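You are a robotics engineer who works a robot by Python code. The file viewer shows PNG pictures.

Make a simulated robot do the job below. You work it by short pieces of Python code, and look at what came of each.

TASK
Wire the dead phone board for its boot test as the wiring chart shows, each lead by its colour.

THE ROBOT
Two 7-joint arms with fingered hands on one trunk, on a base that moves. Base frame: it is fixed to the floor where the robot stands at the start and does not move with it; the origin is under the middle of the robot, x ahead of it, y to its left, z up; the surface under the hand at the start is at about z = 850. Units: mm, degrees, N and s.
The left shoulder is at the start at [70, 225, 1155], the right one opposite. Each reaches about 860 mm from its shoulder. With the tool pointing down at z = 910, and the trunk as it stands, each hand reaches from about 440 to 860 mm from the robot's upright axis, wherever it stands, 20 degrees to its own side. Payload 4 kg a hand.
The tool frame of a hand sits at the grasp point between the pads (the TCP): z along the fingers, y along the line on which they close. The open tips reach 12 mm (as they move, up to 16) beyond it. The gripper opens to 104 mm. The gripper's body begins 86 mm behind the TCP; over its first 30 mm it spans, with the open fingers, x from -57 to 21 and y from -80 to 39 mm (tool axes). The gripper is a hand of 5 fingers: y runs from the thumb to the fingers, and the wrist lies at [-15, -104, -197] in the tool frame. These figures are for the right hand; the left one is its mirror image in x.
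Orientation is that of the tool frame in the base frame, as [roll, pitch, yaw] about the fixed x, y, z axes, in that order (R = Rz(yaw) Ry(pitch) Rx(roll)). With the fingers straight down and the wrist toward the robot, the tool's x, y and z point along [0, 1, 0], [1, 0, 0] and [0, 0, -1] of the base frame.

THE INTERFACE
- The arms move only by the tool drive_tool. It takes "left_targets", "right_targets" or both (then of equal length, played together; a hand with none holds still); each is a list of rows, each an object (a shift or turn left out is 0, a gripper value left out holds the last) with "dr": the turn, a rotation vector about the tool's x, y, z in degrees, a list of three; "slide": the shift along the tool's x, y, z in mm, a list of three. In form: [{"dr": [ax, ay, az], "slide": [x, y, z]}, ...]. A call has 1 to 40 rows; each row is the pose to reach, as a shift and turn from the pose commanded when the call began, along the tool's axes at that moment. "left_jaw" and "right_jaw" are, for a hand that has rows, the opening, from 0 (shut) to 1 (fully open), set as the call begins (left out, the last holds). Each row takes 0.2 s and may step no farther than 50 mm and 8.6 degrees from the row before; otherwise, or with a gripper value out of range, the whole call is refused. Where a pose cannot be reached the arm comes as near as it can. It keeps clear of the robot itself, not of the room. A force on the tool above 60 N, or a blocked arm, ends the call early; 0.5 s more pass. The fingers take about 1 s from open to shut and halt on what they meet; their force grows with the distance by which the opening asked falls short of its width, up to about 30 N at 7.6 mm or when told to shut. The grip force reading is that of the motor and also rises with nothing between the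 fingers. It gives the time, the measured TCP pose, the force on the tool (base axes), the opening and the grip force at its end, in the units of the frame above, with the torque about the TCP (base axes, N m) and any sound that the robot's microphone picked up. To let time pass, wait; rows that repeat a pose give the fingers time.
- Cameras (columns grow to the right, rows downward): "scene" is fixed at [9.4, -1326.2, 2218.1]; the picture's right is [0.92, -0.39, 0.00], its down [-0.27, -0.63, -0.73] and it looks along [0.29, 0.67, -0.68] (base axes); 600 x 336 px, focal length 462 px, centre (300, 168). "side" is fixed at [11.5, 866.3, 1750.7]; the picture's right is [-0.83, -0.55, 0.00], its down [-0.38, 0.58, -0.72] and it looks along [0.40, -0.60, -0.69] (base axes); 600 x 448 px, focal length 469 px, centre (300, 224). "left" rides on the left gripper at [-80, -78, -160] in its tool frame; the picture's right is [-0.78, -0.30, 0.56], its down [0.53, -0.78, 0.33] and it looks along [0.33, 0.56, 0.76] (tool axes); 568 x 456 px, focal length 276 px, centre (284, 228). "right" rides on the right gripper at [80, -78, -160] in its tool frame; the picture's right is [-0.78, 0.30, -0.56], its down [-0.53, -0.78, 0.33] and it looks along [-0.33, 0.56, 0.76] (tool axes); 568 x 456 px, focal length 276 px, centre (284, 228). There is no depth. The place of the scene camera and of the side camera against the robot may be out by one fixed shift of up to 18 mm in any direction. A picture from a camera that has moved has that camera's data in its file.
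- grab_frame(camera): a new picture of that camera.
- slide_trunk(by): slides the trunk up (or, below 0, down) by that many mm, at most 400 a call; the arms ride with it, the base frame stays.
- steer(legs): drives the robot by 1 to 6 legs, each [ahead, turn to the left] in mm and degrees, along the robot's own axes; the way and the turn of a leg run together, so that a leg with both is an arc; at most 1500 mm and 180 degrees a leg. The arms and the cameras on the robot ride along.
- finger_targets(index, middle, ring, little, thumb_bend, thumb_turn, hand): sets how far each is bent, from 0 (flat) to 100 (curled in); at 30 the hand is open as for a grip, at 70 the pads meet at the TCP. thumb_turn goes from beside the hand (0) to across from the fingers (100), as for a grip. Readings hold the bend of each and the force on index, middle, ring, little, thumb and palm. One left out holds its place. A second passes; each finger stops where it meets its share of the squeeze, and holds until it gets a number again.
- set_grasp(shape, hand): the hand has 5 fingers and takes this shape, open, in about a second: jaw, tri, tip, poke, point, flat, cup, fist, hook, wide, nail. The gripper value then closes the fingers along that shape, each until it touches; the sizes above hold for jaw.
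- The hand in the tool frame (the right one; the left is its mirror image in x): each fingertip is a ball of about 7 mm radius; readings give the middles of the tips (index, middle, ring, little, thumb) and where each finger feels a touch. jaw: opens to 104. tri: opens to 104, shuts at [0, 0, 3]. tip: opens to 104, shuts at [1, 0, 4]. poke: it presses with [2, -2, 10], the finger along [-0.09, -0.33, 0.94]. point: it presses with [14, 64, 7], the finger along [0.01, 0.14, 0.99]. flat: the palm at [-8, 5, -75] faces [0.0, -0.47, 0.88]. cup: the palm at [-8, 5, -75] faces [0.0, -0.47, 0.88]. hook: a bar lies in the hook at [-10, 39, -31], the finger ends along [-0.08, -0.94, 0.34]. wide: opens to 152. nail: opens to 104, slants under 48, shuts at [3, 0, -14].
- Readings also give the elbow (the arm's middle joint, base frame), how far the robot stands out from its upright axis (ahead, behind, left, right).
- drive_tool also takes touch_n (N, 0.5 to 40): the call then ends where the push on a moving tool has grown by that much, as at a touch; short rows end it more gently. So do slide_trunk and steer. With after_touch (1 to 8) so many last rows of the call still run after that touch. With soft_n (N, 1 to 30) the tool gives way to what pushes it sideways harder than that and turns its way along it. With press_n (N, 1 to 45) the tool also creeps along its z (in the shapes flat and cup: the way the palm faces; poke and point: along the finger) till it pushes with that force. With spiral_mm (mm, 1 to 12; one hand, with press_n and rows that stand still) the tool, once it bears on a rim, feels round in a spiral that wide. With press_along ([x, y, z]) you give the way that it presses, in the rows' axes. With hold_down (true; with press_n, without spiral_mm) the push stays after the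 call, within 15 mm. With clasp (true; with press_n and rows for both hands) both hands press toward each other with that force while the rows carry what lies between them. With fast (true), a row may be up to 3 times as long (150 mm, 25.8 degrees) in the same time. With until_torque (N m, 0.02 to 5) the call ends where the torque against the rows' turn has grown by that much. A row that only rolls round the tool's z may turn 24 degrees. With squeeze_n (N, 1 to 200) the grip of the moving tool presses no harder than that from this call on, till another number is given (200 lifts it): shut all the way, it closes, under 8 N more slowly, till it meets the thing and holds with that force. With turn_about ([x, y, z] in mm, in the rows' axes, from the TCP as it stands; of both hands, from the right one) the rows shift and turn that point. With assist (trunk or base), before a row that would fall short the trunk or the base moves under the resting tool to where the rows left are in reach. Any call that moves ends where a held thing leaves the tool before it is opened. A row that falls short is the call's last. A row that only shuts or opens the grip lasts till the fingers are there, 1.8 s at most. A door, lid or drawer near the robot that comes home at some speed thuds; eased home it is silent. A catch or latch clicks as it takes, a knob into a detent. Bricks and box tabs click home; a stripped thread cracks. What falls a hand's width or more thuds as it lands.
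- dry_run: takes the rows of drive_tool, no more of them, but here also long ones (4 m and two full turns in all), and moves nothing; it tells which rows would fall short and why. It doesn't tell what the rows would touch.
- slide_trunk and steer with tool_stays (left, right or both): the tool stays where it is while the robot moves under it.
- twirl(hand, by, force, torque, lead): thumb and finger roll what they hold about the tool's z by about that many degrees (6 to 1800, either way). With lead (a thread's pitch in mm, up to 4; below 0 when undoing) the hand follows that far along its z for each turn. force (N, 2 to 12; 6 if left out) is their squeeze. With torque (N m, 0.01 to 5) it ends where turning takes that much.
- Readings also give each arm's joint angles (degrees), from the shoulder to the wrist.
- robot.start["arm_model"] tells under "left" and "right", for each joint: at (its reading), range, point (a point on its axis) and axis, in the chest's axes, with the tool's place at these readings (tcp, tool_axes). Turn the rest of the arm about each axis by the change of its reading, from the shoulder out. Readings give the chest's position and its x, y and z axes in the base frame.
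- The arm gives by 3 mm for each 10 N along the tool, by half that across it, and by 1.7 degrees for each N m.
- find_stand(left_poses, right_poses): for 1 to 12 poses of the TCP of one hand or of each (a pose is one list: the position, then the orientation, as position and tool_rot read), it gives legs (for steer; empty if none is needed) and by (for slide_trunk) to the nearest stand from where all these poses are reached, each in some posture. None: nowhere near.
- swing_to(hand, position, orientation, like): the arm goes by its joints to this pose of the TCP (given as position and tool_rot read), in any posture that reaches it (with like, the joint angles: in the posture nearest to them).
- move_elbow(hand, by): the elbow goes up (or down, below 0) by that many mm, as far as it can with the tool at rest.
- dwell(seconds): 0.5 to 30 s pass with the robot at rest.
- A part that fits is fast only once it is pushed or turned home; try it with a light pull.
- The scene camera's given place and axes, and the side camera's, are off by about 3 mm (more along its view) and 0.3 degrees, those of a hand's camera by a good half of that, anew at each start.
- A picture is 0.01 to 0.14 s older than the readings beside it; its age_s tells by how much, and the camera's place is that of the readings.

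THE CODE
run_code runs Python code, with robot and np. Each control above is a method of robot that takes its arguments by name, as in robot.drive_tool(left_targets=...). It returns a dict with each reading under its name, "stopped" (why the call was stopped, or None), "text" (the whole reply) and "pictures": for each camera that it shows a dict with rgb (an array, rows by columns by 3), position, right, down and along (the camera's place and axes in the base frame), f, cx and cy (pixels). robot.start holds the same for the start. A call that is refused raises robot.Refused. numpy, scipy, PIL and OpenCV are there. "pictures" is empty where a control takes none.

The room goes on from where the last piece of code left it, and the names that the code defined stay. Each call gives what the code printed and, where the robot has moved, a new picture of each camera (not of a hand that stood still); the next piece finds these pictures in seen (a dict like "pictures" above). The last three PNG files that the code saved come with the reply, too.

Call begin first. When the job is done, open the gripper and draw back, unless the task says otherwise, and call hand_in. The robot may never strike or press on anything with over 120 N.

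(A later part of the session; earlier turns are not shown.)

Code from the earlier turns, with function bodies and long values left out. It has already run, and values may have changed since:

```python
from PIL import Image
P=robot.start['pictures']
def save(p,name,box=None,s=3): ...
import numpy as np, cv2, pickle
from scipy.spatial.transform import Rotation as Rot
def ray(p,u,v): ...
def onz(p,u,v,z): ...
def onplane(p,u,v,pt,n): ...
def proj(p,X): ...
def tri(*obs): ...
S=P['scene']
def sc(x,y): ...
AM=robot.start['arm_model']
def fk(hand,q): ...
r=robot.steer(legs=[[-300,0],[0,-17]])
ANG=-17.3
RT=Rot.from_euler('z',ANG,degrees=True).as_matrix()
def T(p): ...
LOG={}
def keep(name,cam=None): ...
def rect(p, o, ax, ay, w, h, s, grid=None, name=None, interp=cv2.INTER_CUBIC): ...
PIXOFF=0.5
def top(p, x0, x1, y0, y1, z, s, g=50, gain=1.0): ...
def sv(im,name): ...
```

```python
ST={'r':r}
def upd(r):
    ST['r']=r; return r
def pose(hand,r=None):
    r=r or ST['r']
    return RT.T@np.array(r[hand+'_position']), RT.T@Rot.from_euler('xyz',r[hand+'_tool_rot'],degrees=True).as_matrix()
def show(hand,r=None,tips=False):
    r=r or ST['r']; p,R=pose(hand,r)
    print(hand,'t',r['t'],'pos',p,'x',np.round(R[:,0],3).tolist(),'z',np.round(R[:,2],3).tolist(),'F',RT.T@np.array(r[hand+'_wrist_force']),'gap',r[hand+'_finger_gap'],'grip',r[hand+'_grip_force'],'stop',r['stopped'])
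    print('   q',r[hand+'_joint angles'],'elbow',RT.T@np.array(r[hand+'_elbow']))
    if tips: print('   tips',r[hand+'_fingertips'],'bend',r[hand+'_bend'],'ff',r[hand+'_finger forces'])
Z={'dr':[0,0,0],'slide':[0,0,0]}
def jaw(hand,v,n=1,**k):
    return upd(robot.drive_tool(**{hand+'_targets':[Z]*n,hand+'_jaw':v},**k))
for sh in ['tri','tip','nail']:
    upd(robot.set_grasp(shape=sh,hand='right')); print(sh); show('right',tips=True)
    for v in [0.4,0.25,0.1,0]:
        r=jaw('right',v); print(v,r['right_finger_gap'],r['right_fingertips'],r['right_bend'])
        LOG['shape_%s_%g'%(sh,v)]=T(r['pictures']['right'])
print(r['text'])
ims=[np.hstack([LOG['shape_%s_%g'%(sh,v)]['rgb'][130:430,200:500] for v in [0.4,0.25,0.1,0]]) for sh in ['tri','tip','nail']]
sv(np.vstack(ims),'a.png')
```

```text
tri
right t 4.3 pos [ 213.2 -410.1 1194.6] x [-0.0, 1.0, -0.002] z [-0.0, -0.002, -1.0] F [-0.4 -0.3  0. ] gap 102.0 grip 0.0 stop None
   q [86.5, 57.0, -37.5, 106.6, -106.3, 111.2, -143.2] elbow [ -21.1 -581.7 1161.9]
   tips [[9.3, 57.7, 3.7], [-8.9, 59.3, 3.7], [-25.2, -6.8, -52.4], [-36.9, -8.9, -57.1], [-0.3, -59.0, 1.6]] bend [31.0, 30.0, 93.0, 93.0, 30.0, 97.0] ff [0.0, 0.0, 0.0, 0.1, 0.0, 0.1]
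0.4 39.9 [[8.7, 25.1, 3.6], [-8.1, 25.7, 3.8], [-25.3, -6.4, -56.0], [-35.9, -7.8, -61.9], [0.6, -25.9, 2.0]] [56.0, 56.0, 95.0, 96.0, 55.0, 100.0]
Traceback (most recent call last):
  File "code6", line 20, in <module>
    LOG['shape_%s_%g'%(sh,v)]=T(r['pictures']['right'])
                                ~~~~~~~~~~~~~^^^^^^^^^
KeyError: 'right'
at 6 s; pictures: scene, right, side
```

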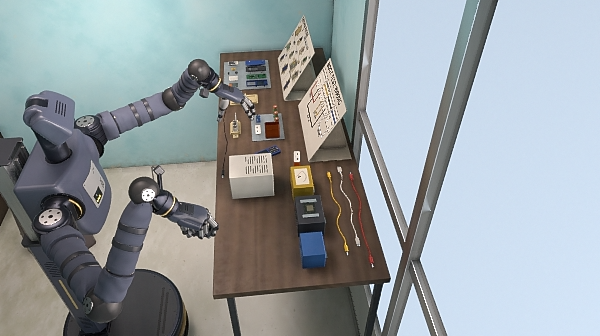

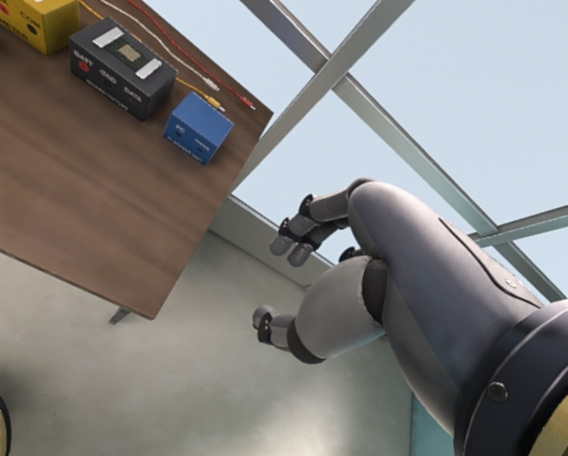

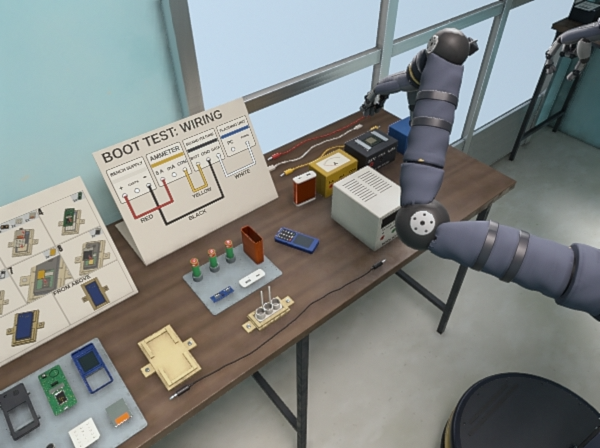

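```python
def grab(cam,name=None):
    g=robot.grab_frame(camera=cam); p=T(g['pictures'][cam])
    if name: LOG[name]=p
    return p
for sh in ['tri','tip','nail']:
    upd(robot.set_grasp(shape=sh,hand='right')); print(sh); show('right',tips=True)
    for v in [0.4,0.25,0.1,0]:
        r=jaw('right',v); print(v,r['right_finger_gap'],r['right_fingertips'],r['right_bend'])
        grab('right','shape_%s_%g'%(sh,v))
print(r['text'])
ims=[np.hstack([LOG['shape_%s_%g'%(sh,v)]['rgb'][130:430,200:500] for v in [0.4,0.25,0.1,0]]) for sh in ['tri','tip','nail']]
sv(np.vstack(ims),'a.png')
```

```text
tri
right t 6.8 pos [ 213.2 -410.1 1194.6] x [-0.002, 1.0, -0.002] z [0.0, -0.002, -1.0] F [ 0.8  0.5 -0.5] gap 98.4 grip 0.0 stop None
   q [86.5, 57.0, -37.5, 106.6, -106.3, 111.2, -143.3] elbow [ -21.1 -581.7 1161.9]
   tips [[8.6, 58.2, 3.1], [-8.0, 58.8, 3.6], [-24.4, -7.1, -54.5], [-36.2, -8.6, -61.6], [-0.4, -58.9, 1.6]] bend [30.0, 30.0, 95.0, 96.0, 33.0, 97.0] ff [0.0, 0.0, 0.0, 0.0, 0.0, 0.0]
0.4 38.7 [[9.3, 27.0, 4.0], [-9.2, 27.7, 3.8], [-24.4, -7.1, -54.5], [-36.1, -7.7, -61.9], [0.4, -27.3, 2.7]] [54.0, 54.0, 95.0, 96.0, 56.0, 100.0]
0.25 28.1 [[8.6, 20.0, 3.6], [-8.6, 20.0, 2.7], [-24.9, -6.6, -56.7], [-37.9, -9.5, -62.2], [0.3, -20.3, 2.1]] [61.0, 61.0, 95.0, 97.0, 59.0, 100.0]
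0.1 10.2 [[7.8, 10.2, 3.0], [-8.8, 8.3, 2.3], [-25.5, -7.7, -57.3], [-36.2, -7.8, -62.9], [0.5, -5.2, 1.3]] [70.0, 70.0, 96.0, 97.0, 66.0, 100.0]
0 0.0 [[9.2, 3.4, 3.3], [-8.6, 2.8, 2.2], [-25.1, -6.6, -57.6], [-35.7, -7.6, -63.7], [0.7, -0.5, 1.2]] [71.0, 71.0, 97.0, 98.0, 72.0, 100.0]
tip
right t 12.6 pos [ 213.2 -410.1 1194.6] x [-0.0, 1.0, -0.002] z [-0.0, -0.002, -1.0] F [ 0.5 -0.   0.2] gap 91.6 grip 0.1 stop None
   q [86.5, 57.0, -37.5, 106.6, -106.3, 111.2, -143.2] elbow [ -21.1 -581.7 1161.9]
   tips [[1.0, 54.8, 2.4], [-9.0, -5.8, -43.5], [-24.0, -6.9, -58.1], [-35.7, -7.6, -63.7], [-0.6, -52.1, 3.9]] bend [33.0, 92.0, 97.0, 98.0, 34.0, 98.0] ff [0.1, 0.0, 0.0, 0.0, 0.1, 0.0]
0.4 40.2 [[0.0, 27.0, 4.0], [-9.1, -4.2, -46.9], [-25.0, -7.6, -55.0], [-36.0, -8.1, -61.5], [-0.2, -28.2, 3.4]] [54.0, 93.0, 95.0, 96.0, 55.0, 100.0]
0.25 21.6 [[1.4, 18.6, 4.3], [-6.9, -4.0, -47.5], [-25.0, -7.6, -55.0], [-36.4, -7.7, -62.5], [-0.1, -19.2, 2.8]] [61.0, 93.0, 95.0, 96.0, 62.0, 100.0]
0.1 9.3 [[0.3, 12.8, 4.0], [-9.3, -4.3, -47.9], [-25.0, -7.6, -55.0], [-36.4, -7.7, -62.5], [0.2, -13.7, 2.9]] [66.0, 93.0, 95.0, 96.0, 66.0, 100.0]
0 0.0 [[2.2, 4.9, 3.9], [-8.8, -4.1, -49.8], [-25.3, -7.7, -56.1], [-36.4, -7.4, -63.2], [-1.2, -4.6, 3.0]] [70.0, 94.0, 96.0, 97.0, 70.0, 100.0]
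nail
right t 18.8 pos [ 213.2 -410.1 1194.6] x [-0.002, 1.0, -0.002] z [0.0, -0.002, -1.0] F [-0.1 -1.4 -0.1] gap 92.5 grip 0.1 stop None
   q [86.5, 57.0, -37.5, 106.6, -106.3, 111.2, -143.3] elbow [ -21.1 -581.7 1161.9]
   tips [[0.3, 55.5, 2.1], [-9.0, -3.7, -47.9], [-25.3, -7.7, -56.1], [-36.4, -7.4, -63.2], [0.1, -52.1, 4.0]] bend [33.0, 93.0, 96.0, 97.0, 33.0, 98.0] ff [0.0, 0.0, 0.0, 0.0, 0.0, 0.0]
0.4 41.2 [[1.2, 27.0, -14.1], [-9.0, -3.3, -46.4], [-24.7, -6.5, -55.0], [-38.1, -8.1, -61.7], [1.0, -29.1, -14.6]] [64.0, 93.0, 95.0, 96.0, 41.0, 100.0]
0.25 26.5 [[1.8, 20.1, -13.7], [-9.0, -3.3, -46.4], [-24.7, -6.2, -55.6], [-36.2, -8.4, -61.5], [2.0, -20.9, -14.8]] [71.0, 93.0, 95.0, 96.0, 50.0, 100.0]
0.1 10.0 [[2.5, 10.5, -14.6], [-9.0, -3.3, -46.4], [-25.0, -6.2, -55.3], [-36.2, -8.4, -61.5], [2.9, -13.5, -14.9]] [74.0, 93.0, 95.0, 96.0, 50.0, 100.0]
0 0.1 [[4.2, 4.2, -14.5], [-8.9, -4.0, -48.1], [-24.4, -6.7, -56.7], [-36.5, -8.3, -63.1], [2.9, -6.3, -14.6]] [77.0, 94.0, 96.0, 97.0, 51.0, 100.0]
t: 24.9
left_position: [337.1, 7.9, 1200.1]
left_tool_rot: [-179.9, 0.0, 72.7]
left_wrist_force: [-0.3, 0.4, 0.3]
left_mean force: [0.1, 0.0, -0.03]
left_moment: [0.0, 0.0, -0.01]
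left_finger_gap: 103.5
left_grip_force: 0.0
left_shape: jaw
left_bend: [30.0, 30.0, 30.0, 30.0, 30.0, 97.0]
left_finger forces: [0.1, 0.0, 0.0, 0.0, 0.1, 0.1]
left_fingertips: [[-6.5, 57.6, 3.1], [11.3, 59.4, 4.7], [27.1, 59.4, 0.0], [43.3, 56.9, -18.2], [0.6, -58.4, 1.9]]
left_joint angles: [91.3, 30.4, -44.7, 86.9, 56.2, -110.0, 38.0]
left_elbow: [163.1, 253.0, 1177.7]
right_position: [81.6, -454.9, 1194.6]
right_tool_rot: [-180.0, 0.1, 72.7]
right_wrist_force: [-0.2, -0.9, 0.0]
right_mean force: [0.08, -0.17, 0.08]
right_moment: [0.0, 0.04, 0.01]
right_finger_gap: 0.1
right_grip_force: 29.7
right_shape: nail
right_bend: [77.0, 94.0, 96.0, 97.0, 51.0, 100.0]
right_finger forces: [0.0, 0.0, 0.0, 0.0, 0.0, 0.0]
right_fingertips: [[4.2, 4.2, -14.5], [-8.9, -4.0, -48.1], [-24.4, -6.7, -56.7], [-36.5, -8.3, -63.1], [2.9, -6.3, -14.6]]
right_joint angles: [86.5, 57.0, -37.5, 106.6, -106.3, 111.2, -143.3]
right_elbow: [-193.1, -549.1, 1161.9]
right joints allow a turn about the tool's z of: [120.0, -30.0]
trunk travel left (down, up): [-650.0, 290.0]
robot x, y, heading: [-296.3, 4.6, -17.3]
stands out: [678.0, 270.0, 461.0, 575.0]
chest position: [-295.3, -0.9, 1154.5]
chest axes: [[0.9546, -0.298, -0.0002], [0.298, 0.9546, 0.0001], [0.0002, -0.0001, 1.0]]
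at 25 s; pictures: scene, right, side, a.png
```

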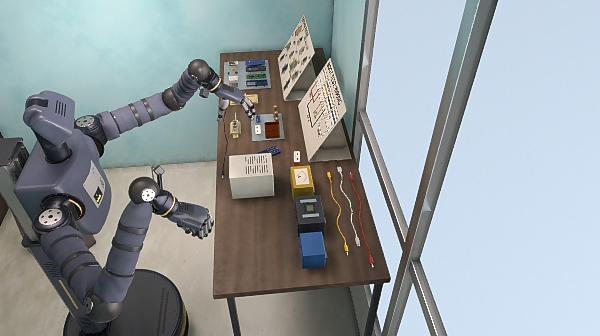

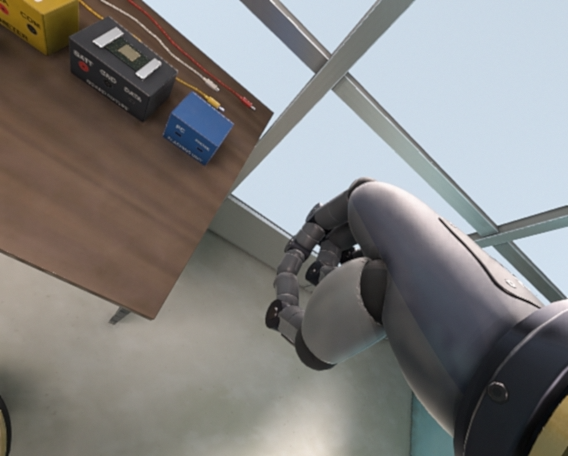

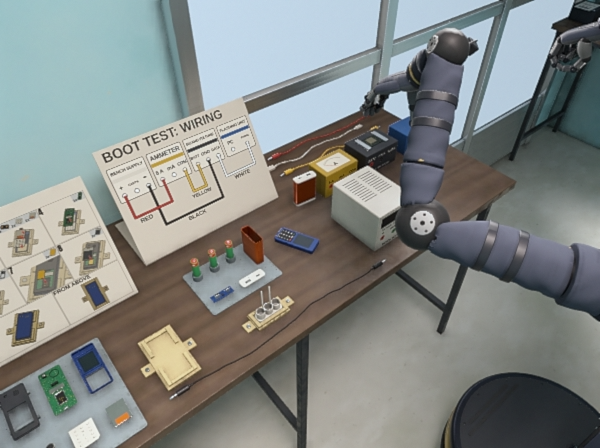

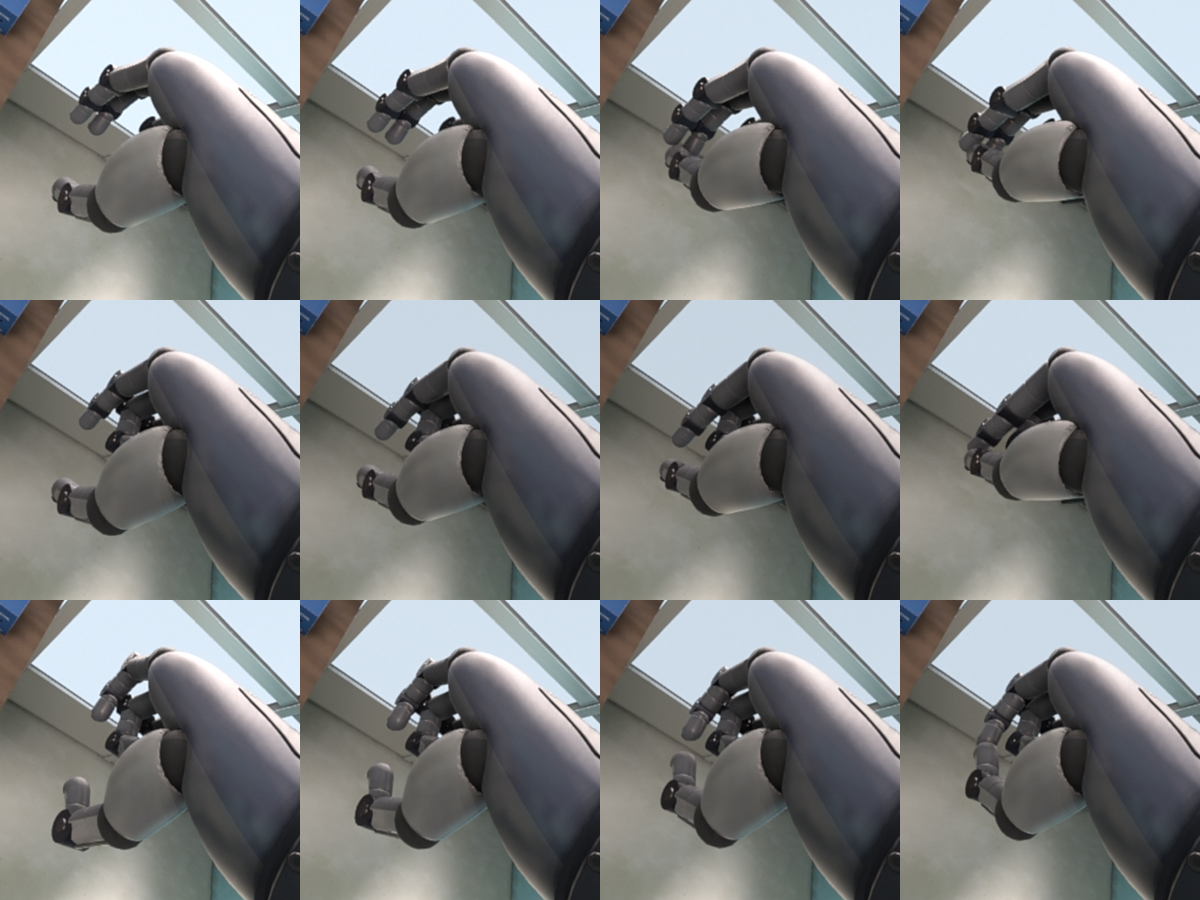

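```python
from scipy.optimize import least_squares
def Rx(a): return Rot.from_euler('x',a,degrees=True).as_matrix()
def Ry(a): return Rot.from_euler('y',a,degrees=True).as_matrix()
def Rz(a): return Rot.from_euler('z',a,degrees=True).as_matrix()
RD=np.array([[0,1,0],[1,0,0],[0,0,-1.]]).T  # default, fingers down
def mkrows(hand,wps,step=35,astep=6.5,start=None):
    p0,R0=start if start is not None else pose(hand)
    rows=[];pa,Ra=p0,R0
    for p,R in wps:
        p=np.array(p,float); R=Ra if R is None else R
        rv=Rot.from_matrix(Ra.T@R).as_rotvec()
        n=max(1,int(np.ceil(np.linalg.norm(p-pa)/step)),int(np.ceil(np.degrees(np.linalg.norm(rv))/astep)))
        for i in range(1,n+1):
            pi=pa+(p-pa)*i/n; Ri=Ra@Rot.from_rotvec(rv*i/n).as_matrix()
            rows.append({'slide':(R0.T@(pi-p0)).tolist(),'dr':np.degrees(Rot.from_matrix(R0.T@Ri).as_rotvec()).tolist()})
        pa,Ra=p,R
    return rows
def dry(hand,wps,**k):
    rows=mkrows(hand,wps,**k)
    if len(rows)>40: rows=mkrows(hand,wps,step=200,astep=30)
    d=robot.dry_run(**{hand+'_targets':rows}); return d
def go(hand,wps,step=35,astep=6.5,quiet=False,**k):
    rows=mkrows(hand,wps,step,astep)
    assert len(rows)<=40,len(rows)
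    r=upd(robot.drive_tool(**{hand+'_targets':rows},**k))
    if not quiet:
        show(hand); p,R=pose(hand); Rl=[w[1] for w in wps if w[1] is not None]
        print('   err',p-np.array(wps[-1][0]), np.degrees(Rot.from_matrix(R@Rl[-1].T).as_rotvec()) if Rl else '')
    return r
CAMP={'right':np.array([80,-78,-160.]),'left':np.array([-80,-78,-160.])}
pp=LOG['s1_right']; 
def chest(r=None):
    r=r or ST['r']; return RT.T@np.array(r['chest position']), RT.T@np.array(r['chest axes']).T
def ik(hand,p,R,q0,ch=None,w=0.02):
    c,C=ch or chest(); pl=C.T@(np.array(p)-c); Rl=C.T@R
    rg=np.array(AM[hand]['range']);q0=np.clip(np.array(q0,float),rg[:,0]+3.01,rg[:,1]-3.01)
    def f(q):
        a,B,_=fk(hand,q); return np.r_[a-pl,300*Rot.from_matrix(B@Rl.T).as_rotvec(),w*(q-q0)]
    s=least_squares(f,q0,bounds=(rg[:,0]+3,rg[:,1]-3),max_nfev=60)
    pts=fk(hand,s.x)[2]@C.T+c
    return s.x,np.linalg.norm(s.fun[:6]),pts
print(chest())
upd(robot.set_grasp(shape='tri',hand='right'))
jaw('right',0.25)
R1=Ry(-25)@RD
d=dry('right',[([330,-230,1010],R1)]); print(d['text'])
```

```text
(array([-281.7,  -88.7, 1154.5]), array([[ 1.,  0.,  0.],
       [-0.,  1., -0.],
       [-0.,  0.,  1.]]))
every row is in reach
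right fingertips at the last pose, as now bent (base frame): [[268.0, -314.0, 1015.0], [263.0, -332.0, 1015.0], [211.0, -331.0, 1058.0], [204.0, -342.0, 1063.0], [231.0, -312.0, 1000.0]]
at 28 s; pictures: scene, right, side
```

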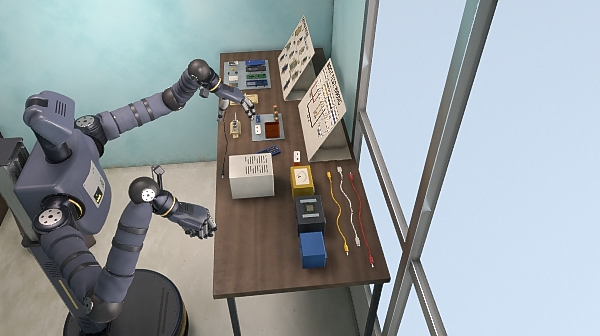

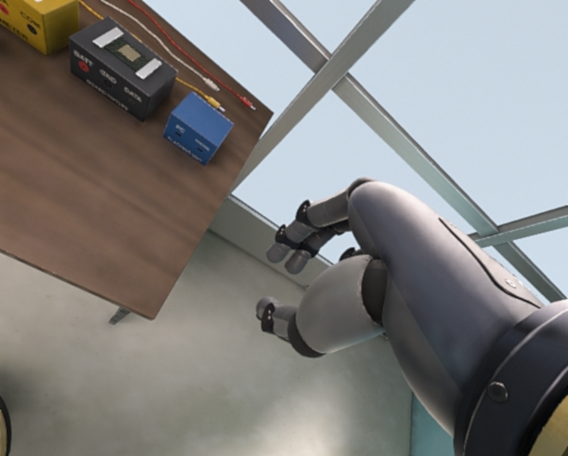

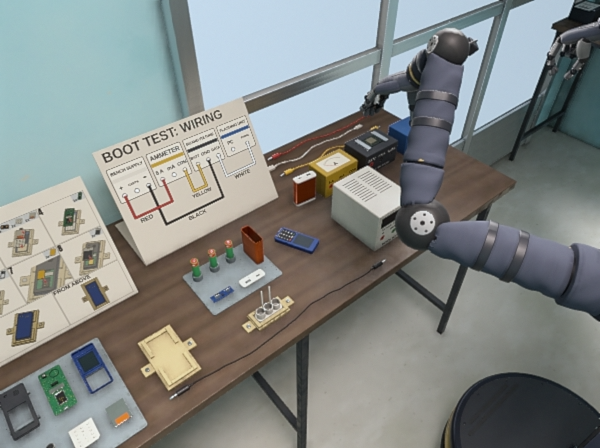

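```python
R1=Ry(-35)@RD
go('right',[([330,-300,1060],Ry(-25)@RD),([450,-290,960],R1)])
p=grab('right','v1'); print(p['position'])
save(p,'a.png',None,2.5)
```

```text
right t 30.8 pos [ 421.8 -293.1  985.1] x [0.0, 1.0, 0.003] z [0.537, 0.003, -0.843] F [ 0.1 -0.2 -0.9] gap 27.1 grip 0.1 stop None
   q [86.9, 47.1, -95.6, 99.5, -163.2, 52.5, -96.4] elbow [  25.8 -541.  1135.4]
   err [-28.2  -3.1  25.1] [0.2 2.5 0. ]
[ 271.1 -213.6 1079.9]
at 31 s; pictures: scene, right, side, a.png
```

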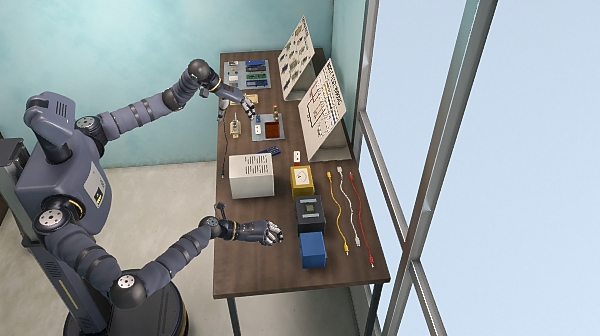

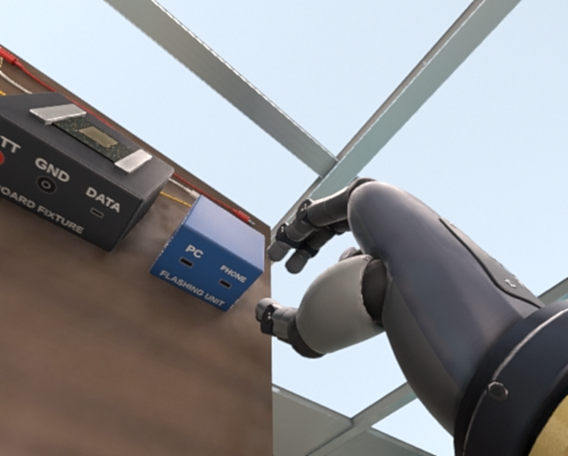

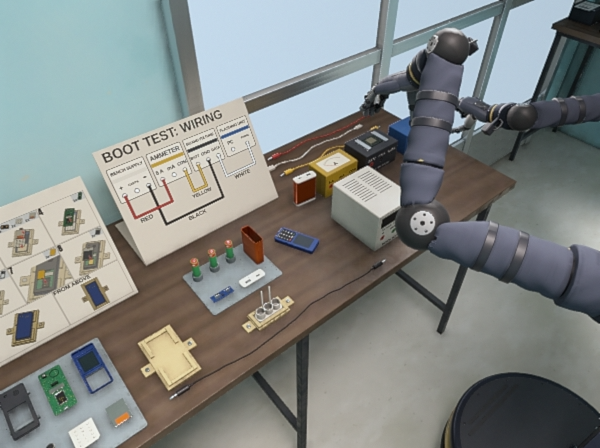

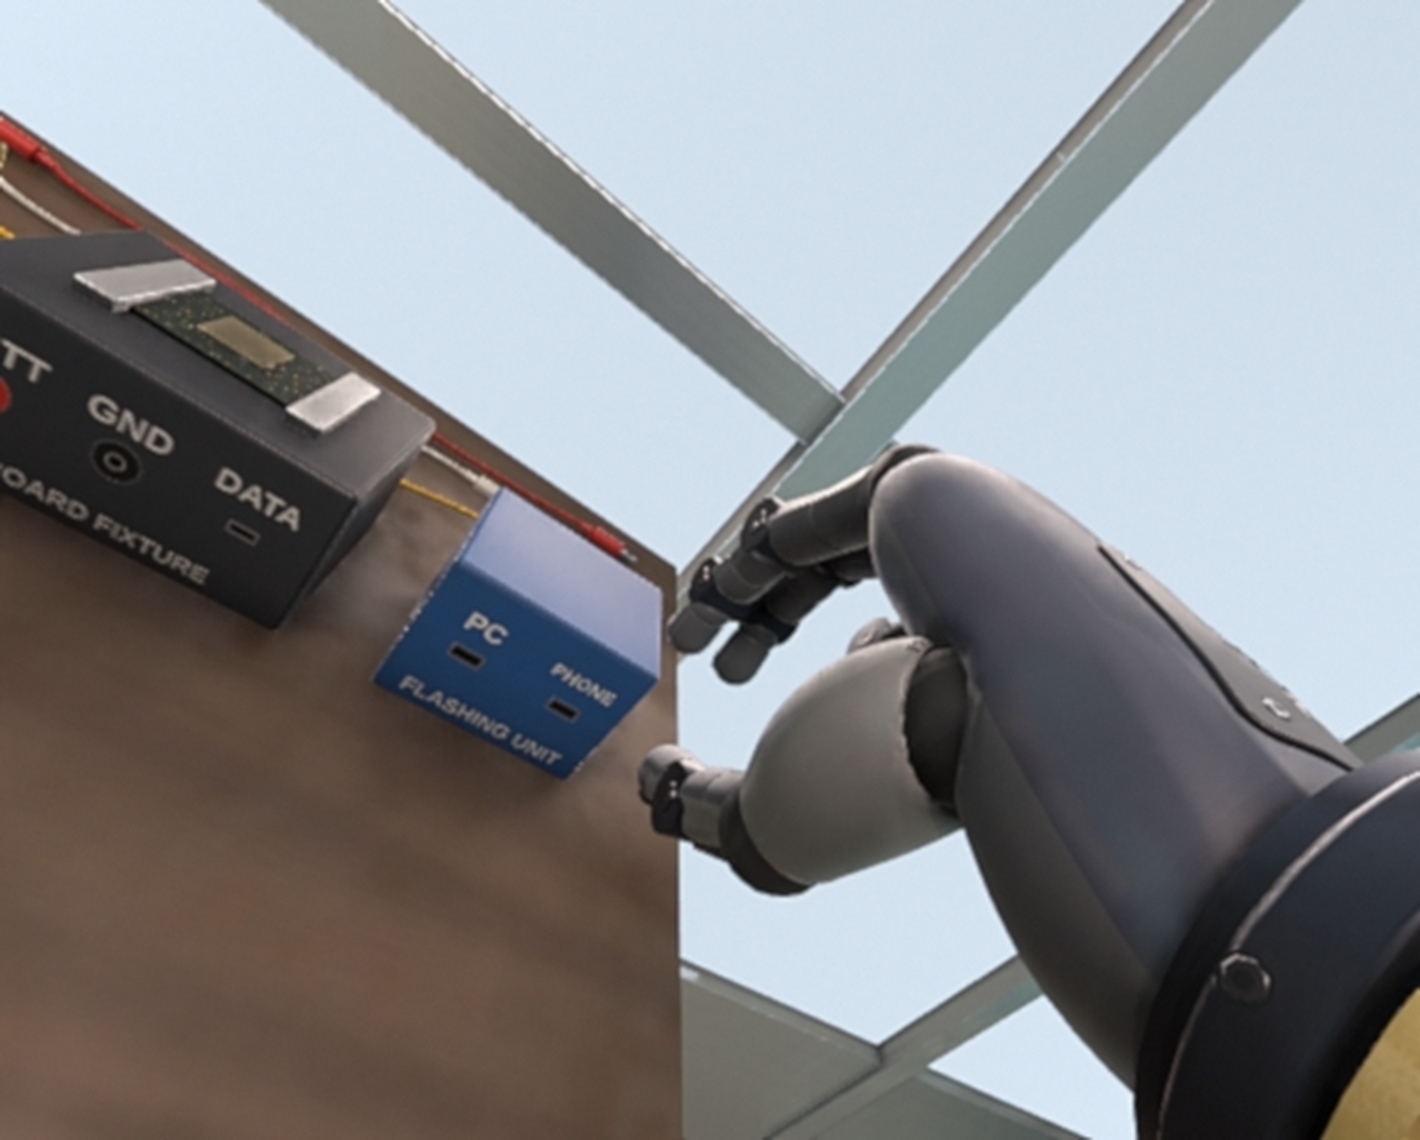

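```python
print(ST['r']['text'][:600])
go('right',[([230,-330,1130],Ry(-20)@RD)])
def swing(hand,p,R,like=None):
    k={} if like is None else {'like':[float(x) for x in like]}
    r=upd(robot.swing_to(hand=hand,position=(RT@np.array(p,float)).tolist(),orientation=Rot.from_matrix(RT@R).as_euler('xyz',degrees=True).tolist(),**k))
    show(hand); return r
q,e,pts=ik('right',[230,-330,1130],Ry(-20)@RD,[60,30,-40,90,56,-70,38]); print(q,e,pts[3])
q2,e,pts=ik('right',[230,-330,1130],Ry(-20)@RD,ST['r']['right_joint angles']); print(q2,e,pts[3])
```

```text
t: 30.8
left_position: [337.0, 7.8, 1200.4]
left_tool_rot: [-179.9, 0.0, 72.6]
left_wrist_force: [-0.3, -0.2, 0.5]
left_moment: [-0.02, 0.01, 0.01]
left_finger_gap: 103.5
left_grip_force: 0.1
left_shape: jaw
left_bend: [30.0, 30.0, 30.0, 30.0, 30.0, 97.0]
left_finger forces: [0.1, 0.0, 0.0, 0.0, 0.0, 0.0]
left_fingertips: [[-6.5, 57.6, 3.1], [11.3, 59.4, 4.7], [27.1, 59.4, 0.0], [43.3, 56.9, -18.2], [0.6, -58.4, 1.9]]
left_joint angles: [91.9, 30.1, -44.7, 86.4, 56.3, -110.2, 37.8]
left_elbow: [161.2, 254.7, 1174.5]
right_position: [315.5, -405.3, 985.1]
right_tool_rot: [147.5, -0.2, 72.7]
rig
right t 32.9 pos [ 232.2 -326.  1126.6] x [0.002, 1.0, -0.002] z [0.347, -0.002, -0.938] F [ 0.5 -0.3  0.1] gap 27.1 grip 0.1 stop None
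   q [111.0, 66.8, -86.2, 130.2, -120.5, 77.2, -113.6] elbow [ -72.6 -608.7 1205.3]
   err [ 2.2  4.  -3.4] [-0.1 -0.3 -0.1]
[ 67.1  54.  -33.  129.9  50.6 -98.7  50.6] 0.00621741284877171 [ -20.  -573.5 1086.9]
[ 111.4   67.5  -85.9  129.9 -119.4   77.  -114.7] 0.00031700005518153334 [ -79.  -610.1 1204.3]
at 33 s; pictures: scene, right, side
```

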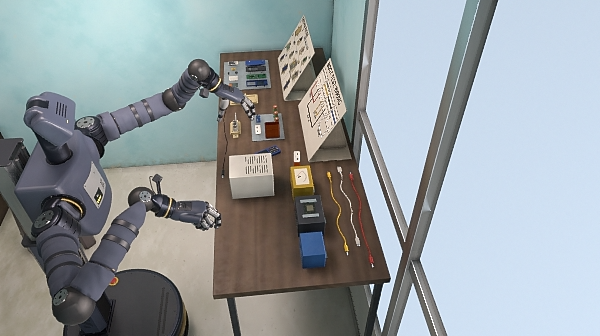

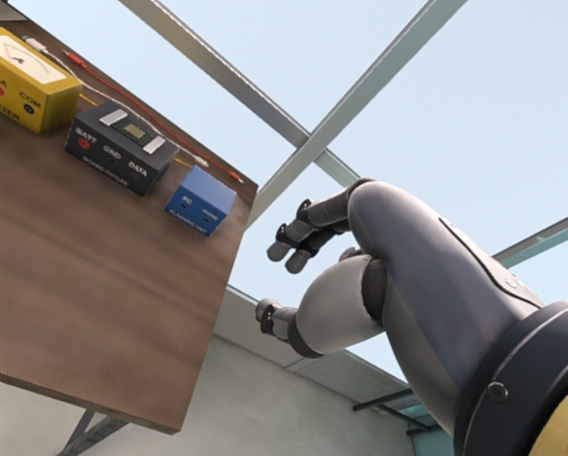

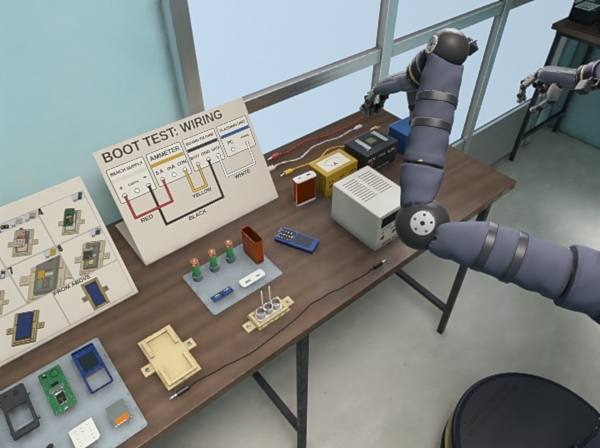

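```python
keep('s2')
q,e,pts=ik('right',[260,-380,1150],Ry(-20)@RD,[80,45,-55,110,50,-85,50]); print(q,e,pts[3])
swing('right',[260,-380,1150],Ry(-20)@RD,q)
def tail(r=None):
    r=r or ST['r']
    known=('t:','left_','right_','trunk travel','robot x','stands out','chest ')
    print('\n'.join(l for l in r['text'].split('\n') if not l.startswith(known)))
tail()
```

```text
[ 79.8  65.6 -47.2 120.8  59.3 -83.7  46.9] 0.003542173757192433 [ -63.7 -607.4 1137.2]
right t 38.6 pos [ 259.9 -380.5 1149.8] x [0.002, 1.0, -0.003] z [0.345, -0.004, -0.938] F [-0.8  0.4  0.3] gap 27.1 grip 0.1 stop None
   q [78.0, 67.2, -48.8, 122.3, 57.7, -81.1, 48.3] elbow [ -72.7 -612.1 1152. ]
at 39 s; pictures: scene, right, side
```

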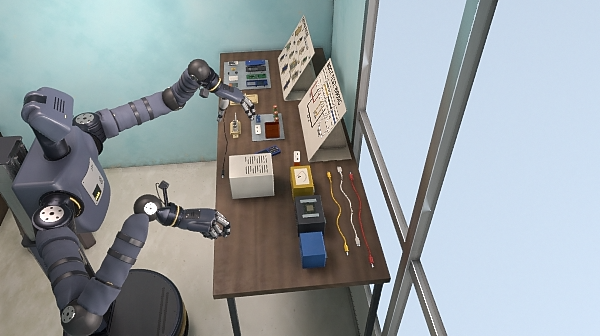

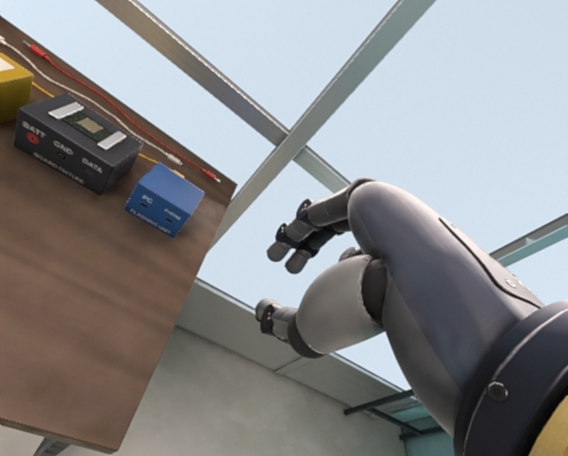

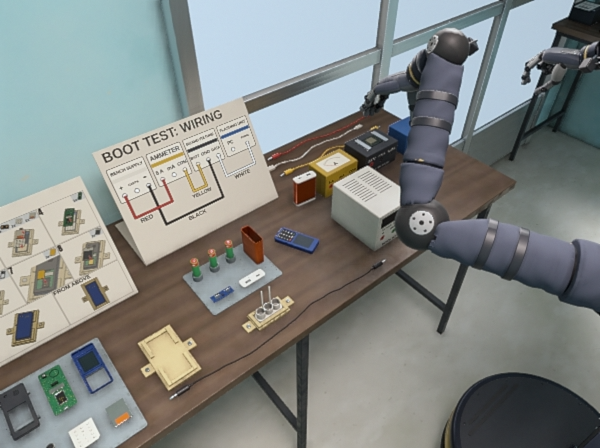

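```python
keep('s3')
R1=Ry(-40)@RD
views=[('vA',[480,-350,950],R1),('vB',[480,-220,950],R1),('vC',[460,-90,955],Rz(25)@R1)]
for n,p_,R_ in views:
    d=dry('right',[(p_,R_)]); print(d['text'].split('\n')[0])
    if not d['text'].startswith('every row'): break
    go('right',[(p_,R_)]); tail(); grab('right',n)
def front(p,x,y0,y1,z0,z1,s,g=10,gain=1.0):
    im=rect(p,[x,y1,z1],[0,-1,0],[0,0,-1],y1-y0,z1-z0,s)
    im=np.clip(255*(im/255.)**(1/gain),0,255).astype(np.uint8)
    if g:
        ov=im.copy()
        for z in np.arange(np.ceil(z0/g)*g,z1,g):
            j=int(round((z1-z)*s)); cv2.line(ov,(0,j),(im.shape[1],j),(0,255,255),1)
        for y in np.arange(np.ceil(y0/g)*g,y1,g):
            i=int(round((y1-y)*s)); cv2.line(ov,(i,0),(i,im.shape[0]),(0,255,255),1)
        im=cv2.addWeighted(ov,0.25,im,0.75,0)
        for z in np.arange(np.ceil(z0/g)*g,z1,g):
            j=int(round((z1-z)*s)); cv2.putText(im,'%g'%z,(2,j-2),0,0.35,(0,255,255),1)
        for y in np.arange(np.ceil(y0/g)*g,y1,g):
            i=int(round((y1-y)*s)); cv2.putText(im,'%g'%y,(i+1,10),0,0.33,(0,255,255),1)
    return im
sv(np.vstack([front(LOG[n],520,-350,140,840,940,3,20,1.3) for n in ['vA','vB','vC'] if n in LOG]),'a.png')
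```

```text
every row is in reach
right t 41.0 pos [ 479.1 -350.6  947.3] x [-0.005, 1.0, 0.007] z [0.64, 0.009, -0.768] F [ 0.   0.5 -0.2] gap 27.1 grip 0.0 stop None
   q [53.2, 40.8, -55.6, 82.6, 1.0, -36.2, 64.2] elbow [   2.5 -517.2 1021.4]
   err [-0.9 -0.6 -2.7] [0.4 0.2 0.3]
right joints allow a turn about the tool's z of: [160.0, -130.0]
every row is in reach
right t 42.4 pos [ 480.6 -217.   950.9] x [-0.0, 1.0, -0.002] z [0.64, -0.001, -0.768] F [ 0.9 -0.1 -0.1] gap 27.1 grip 0.1 stop None
   q [54.9, 25.1, -57.8, 81.8, -8.0, -49.6, 66.1] elbow [  42.8 -437.9 1002.1]
   err [0.6 3.  0.9] [-0.1  0.2 -0. ]
right joints allow a turn about the tool's z of: [130.0, -50.0]
every row is in reach
right t 43.7 pos [461.5 -90.7 957.5] x [-0.419, 0.908, -0.002] z [0.588, 0.27, -0.763] F [-0.3 -0.2  0.8] gap 27.1 grip 0.0 stop None
   q [61.1, 21.3, -66.7, 77.9, 6.8, -30.5, 56.0] elbow [  68.1 -416.8 1022.6]
   err [ 1.5 -0.7  2.5] [ 0.  -0.3 -0.2]
right joints allow a turn about the tool's z of: [110.0, -110.0]
at 44 s; pictures: scene, right, side, a.png
```

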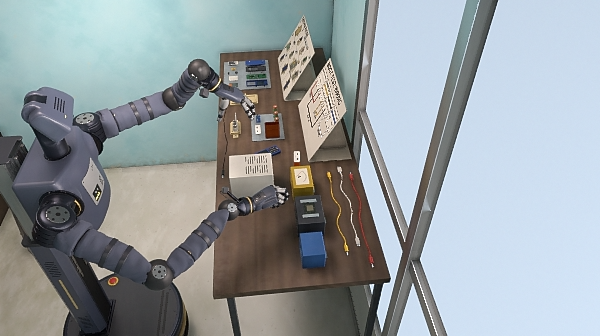

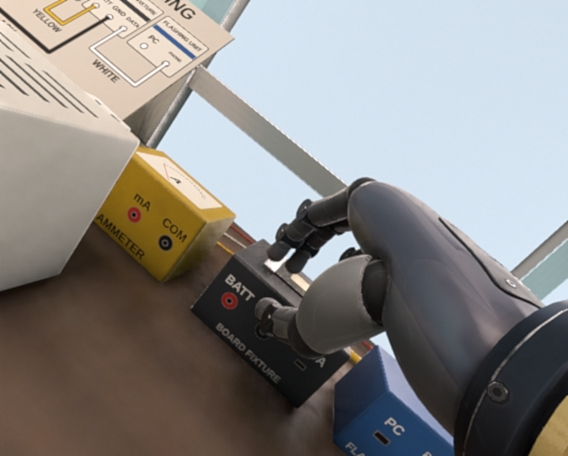

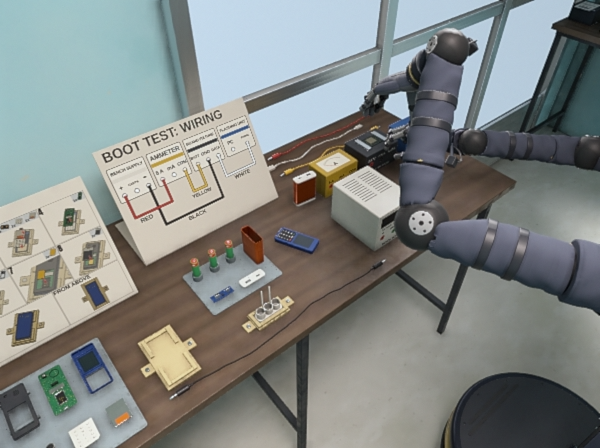

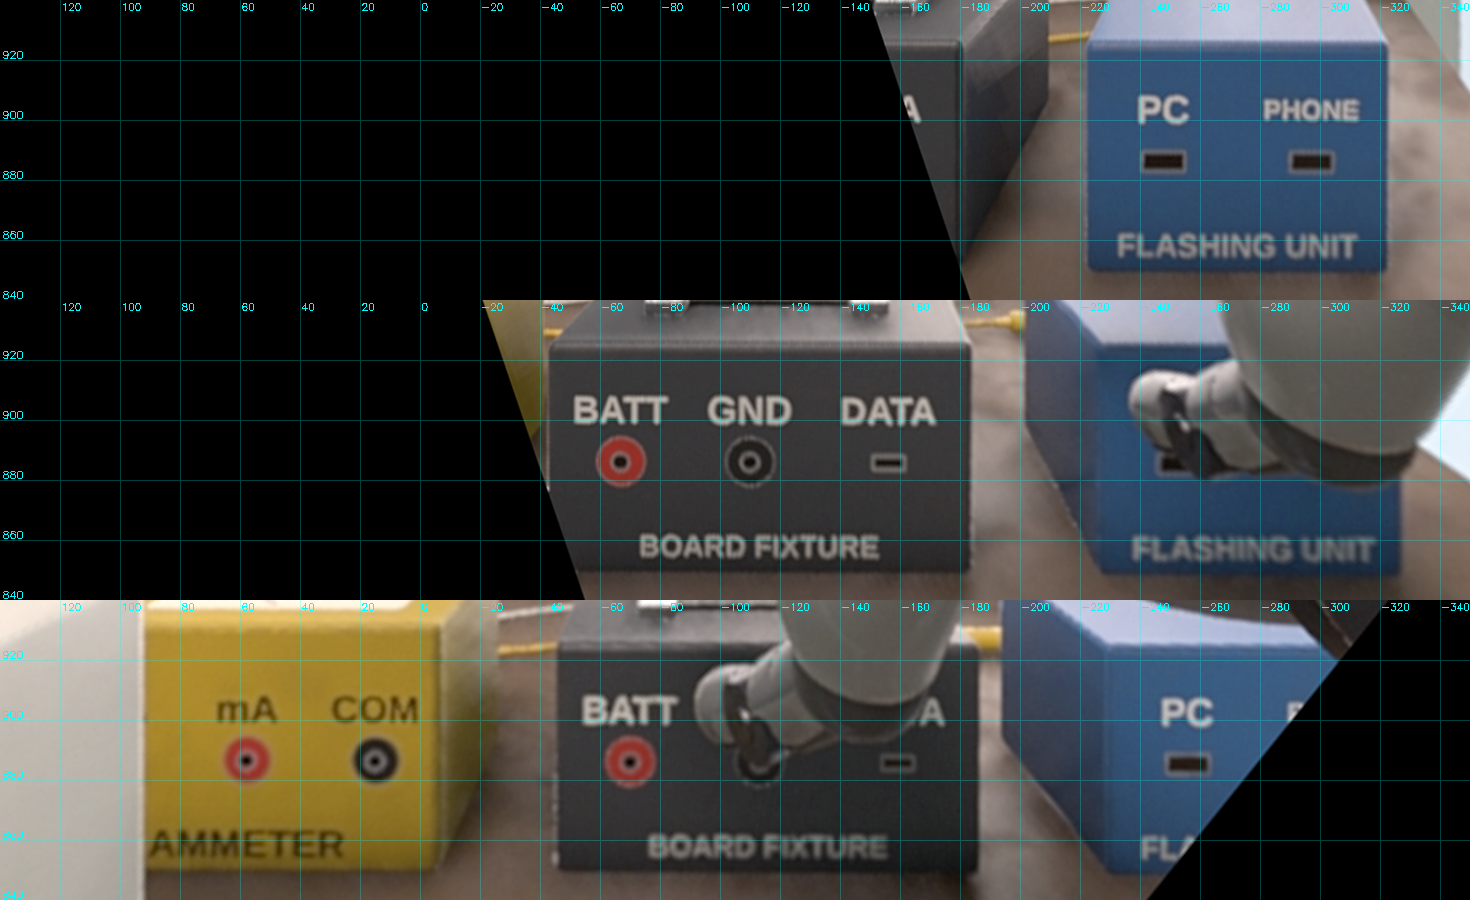

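```python
views=[('vD',[380,-110,1010],Rz(0)@Ry(-30)@RD),('vD2',[190,-110,1010],Rz(0)@Ry(-30)@RD),('vE',[215,-20,950],Rz(0)@Ry(-35)@RD),('vF',[200,-60,950],Rz(35)@Ry(-35)@RD)]
for n,p_,R_ in views:
    d=dry('right',[(p_,R_)]); print(d['text'].split('\n')[0])
    if not d['text'].startswith('every row'): break
    go('right',[(p_,R_)]); tail(); grab('right',n)
sv(np.vstack([front(LOG[n],272,0,200,840,1000,3,20,1.3) for n in ['vE','vF'] if n in LOG]),'a.png')
```

```text
every row is in reach
right t 45.1 pos [ 379.4 -110.9 1008.4] x [-0.0, 1.0, 0.003] z [0.498, 0.003, -0.867] F [ 0.2 -0.7 -0.2] gap 27.1 grip 0.1 stop None
   q [62.9, 18.1, -63.4, 99.1, 4.4, -81.0, 64.2] elbow [  75.2 -399.1 1030.3]
   err [-0.6 -0.9 -1.6] [0.2 0.1 0. ]
right joints allow a turn about the tool's z of: [80.0, -220.0]
every row is in reach
right t 46.8 pos [ 190.3 -110.8 1009.8] x [-0.003, 1.0, -0.003] z [0.505, -0.001, -0.863] F [-0.5  0.2 -0.4] gap 27.1 grip 0.1 stop None
   q [56.3, 18.8, -70.5, 134.2, -4.6, -112.7, 69.5] elbow [  56.5 -402.9 1000.3]
   err [ 0.3 -0.8 -0.2] [-0.2 -0.3  0.2]
right joints allow a turn about the tool's z of: [0.0, -280.0]
every row is in reach
right t 48.1 pos [213.1 -19.2 949.8] x [0.003, 1.0, -0.003] z [0.571, -0.005, -0.821] F [ 0.5 -0.5 -0.4] gap 27.1 grip 0.0 stop None
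   q [54.0, 6.6, -82.3, 114.8, -17.4, -105.4, 77.2] elbow [  56.2 -331.1  974.5]
   err [-1.9  0.8 -0.2] [-0.2  0.2 -0.2]
right joints allow a turn about the tool's z of: [30.0, -260.0]
every row is in reach
right t 49.7 pos [201.1 -58.9 949.7] x [-0.572, 0.82, -0.002] z [0.475, 0.329, -0.816] F [-0.5 -0.5  0.6] gap 27.1 grip 0.1 stop None
   q [58.2, 36.5, -82.3, 129.0, -1.7, -58.8, 70.4] elbow [  23.6 -493.9 1023. ]
   err [ 1.1  1.1 -0.3] [ 0.1 -0.3 -0.1]
right joints allow a turn about the tool's z of: [80.0, -180.0]
at 50 s; pictures: scene, right, side, a.png
```

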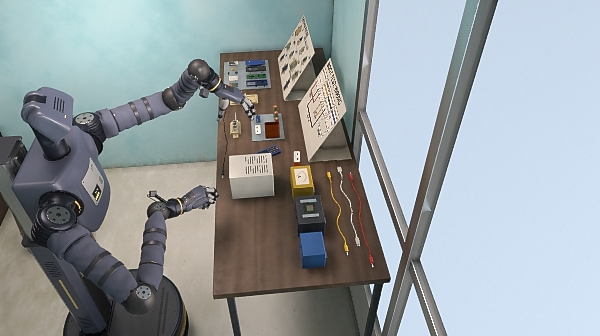

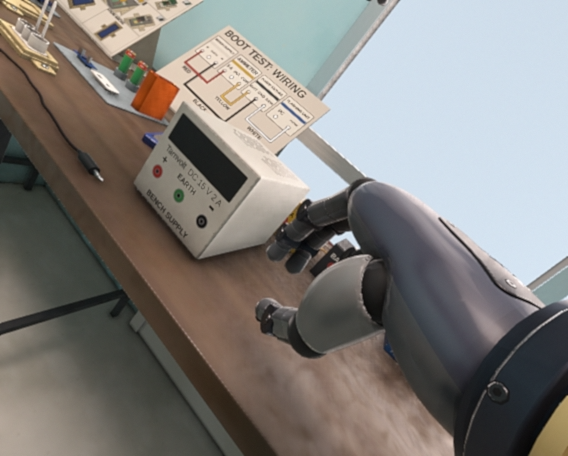

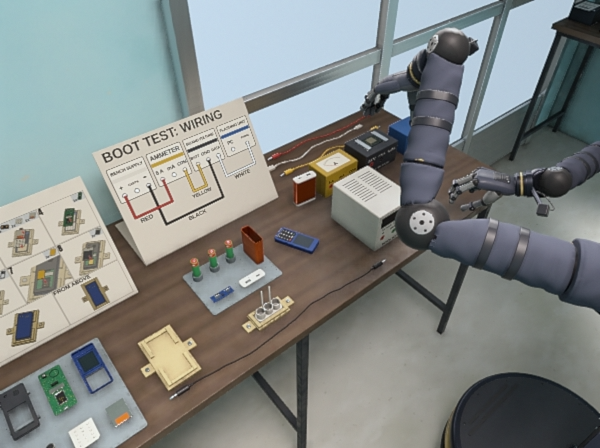

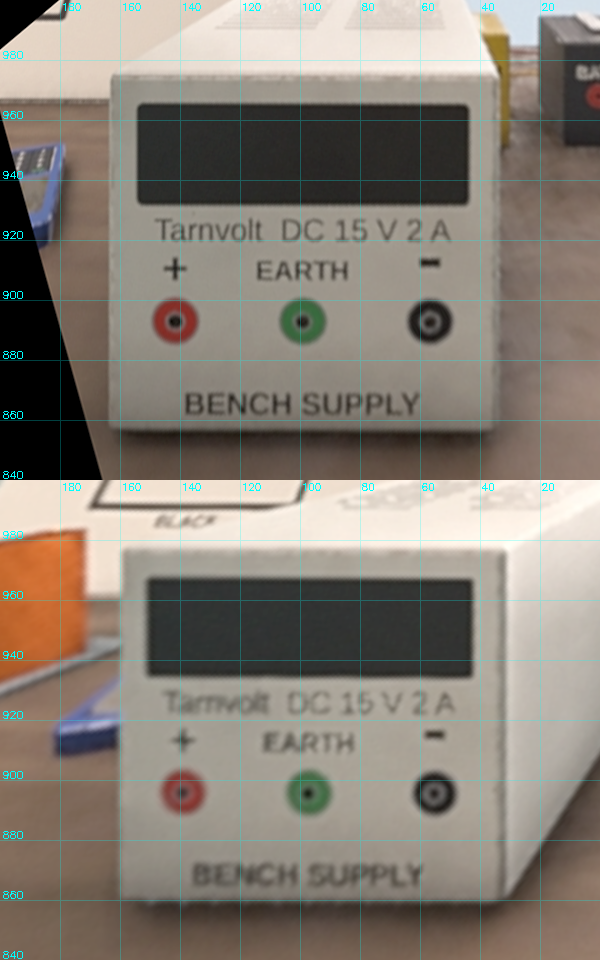

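```python
F0={'PC':[510,-248,892],'PHONE':[510,-296,892],'DATA':[511,-155,892],'GND':[511,-108,892],'BATT':[511,-66,892],'COM':[511,15,892],'mA':[511,57,892],'A5':[511,99,892],'plus':[272,141,894],'earth':[272,99,894],'minus':[272,57,894]}
def patch(p,X,half=14,s=5):
    return rect(p,[X[0],X[1]+half,X[2]+half],[0,-1,0],[0,0,-1],2*half,2*half,s)
VN=['s1_right','v1','s2_right','s3_right','vA','vB','vC','vD','vD2','vE','vF','s1_left']
rowsim=[]
for n in VN:
    row=np.hstack([patch(LOG[n],F0[f],14,4) for f in F0])
    row=np.clip(255*(row/255.)**(1/1.4),0,255).astype(np.uint8).copy()
    cv2.putText(row,n,(2,12),0,0.45,(0,255,255),1); rowsim.append(row)
sv(np.vstack(rowsim),'a.png')
```

```text
at 50 s; pictures: a.png
```

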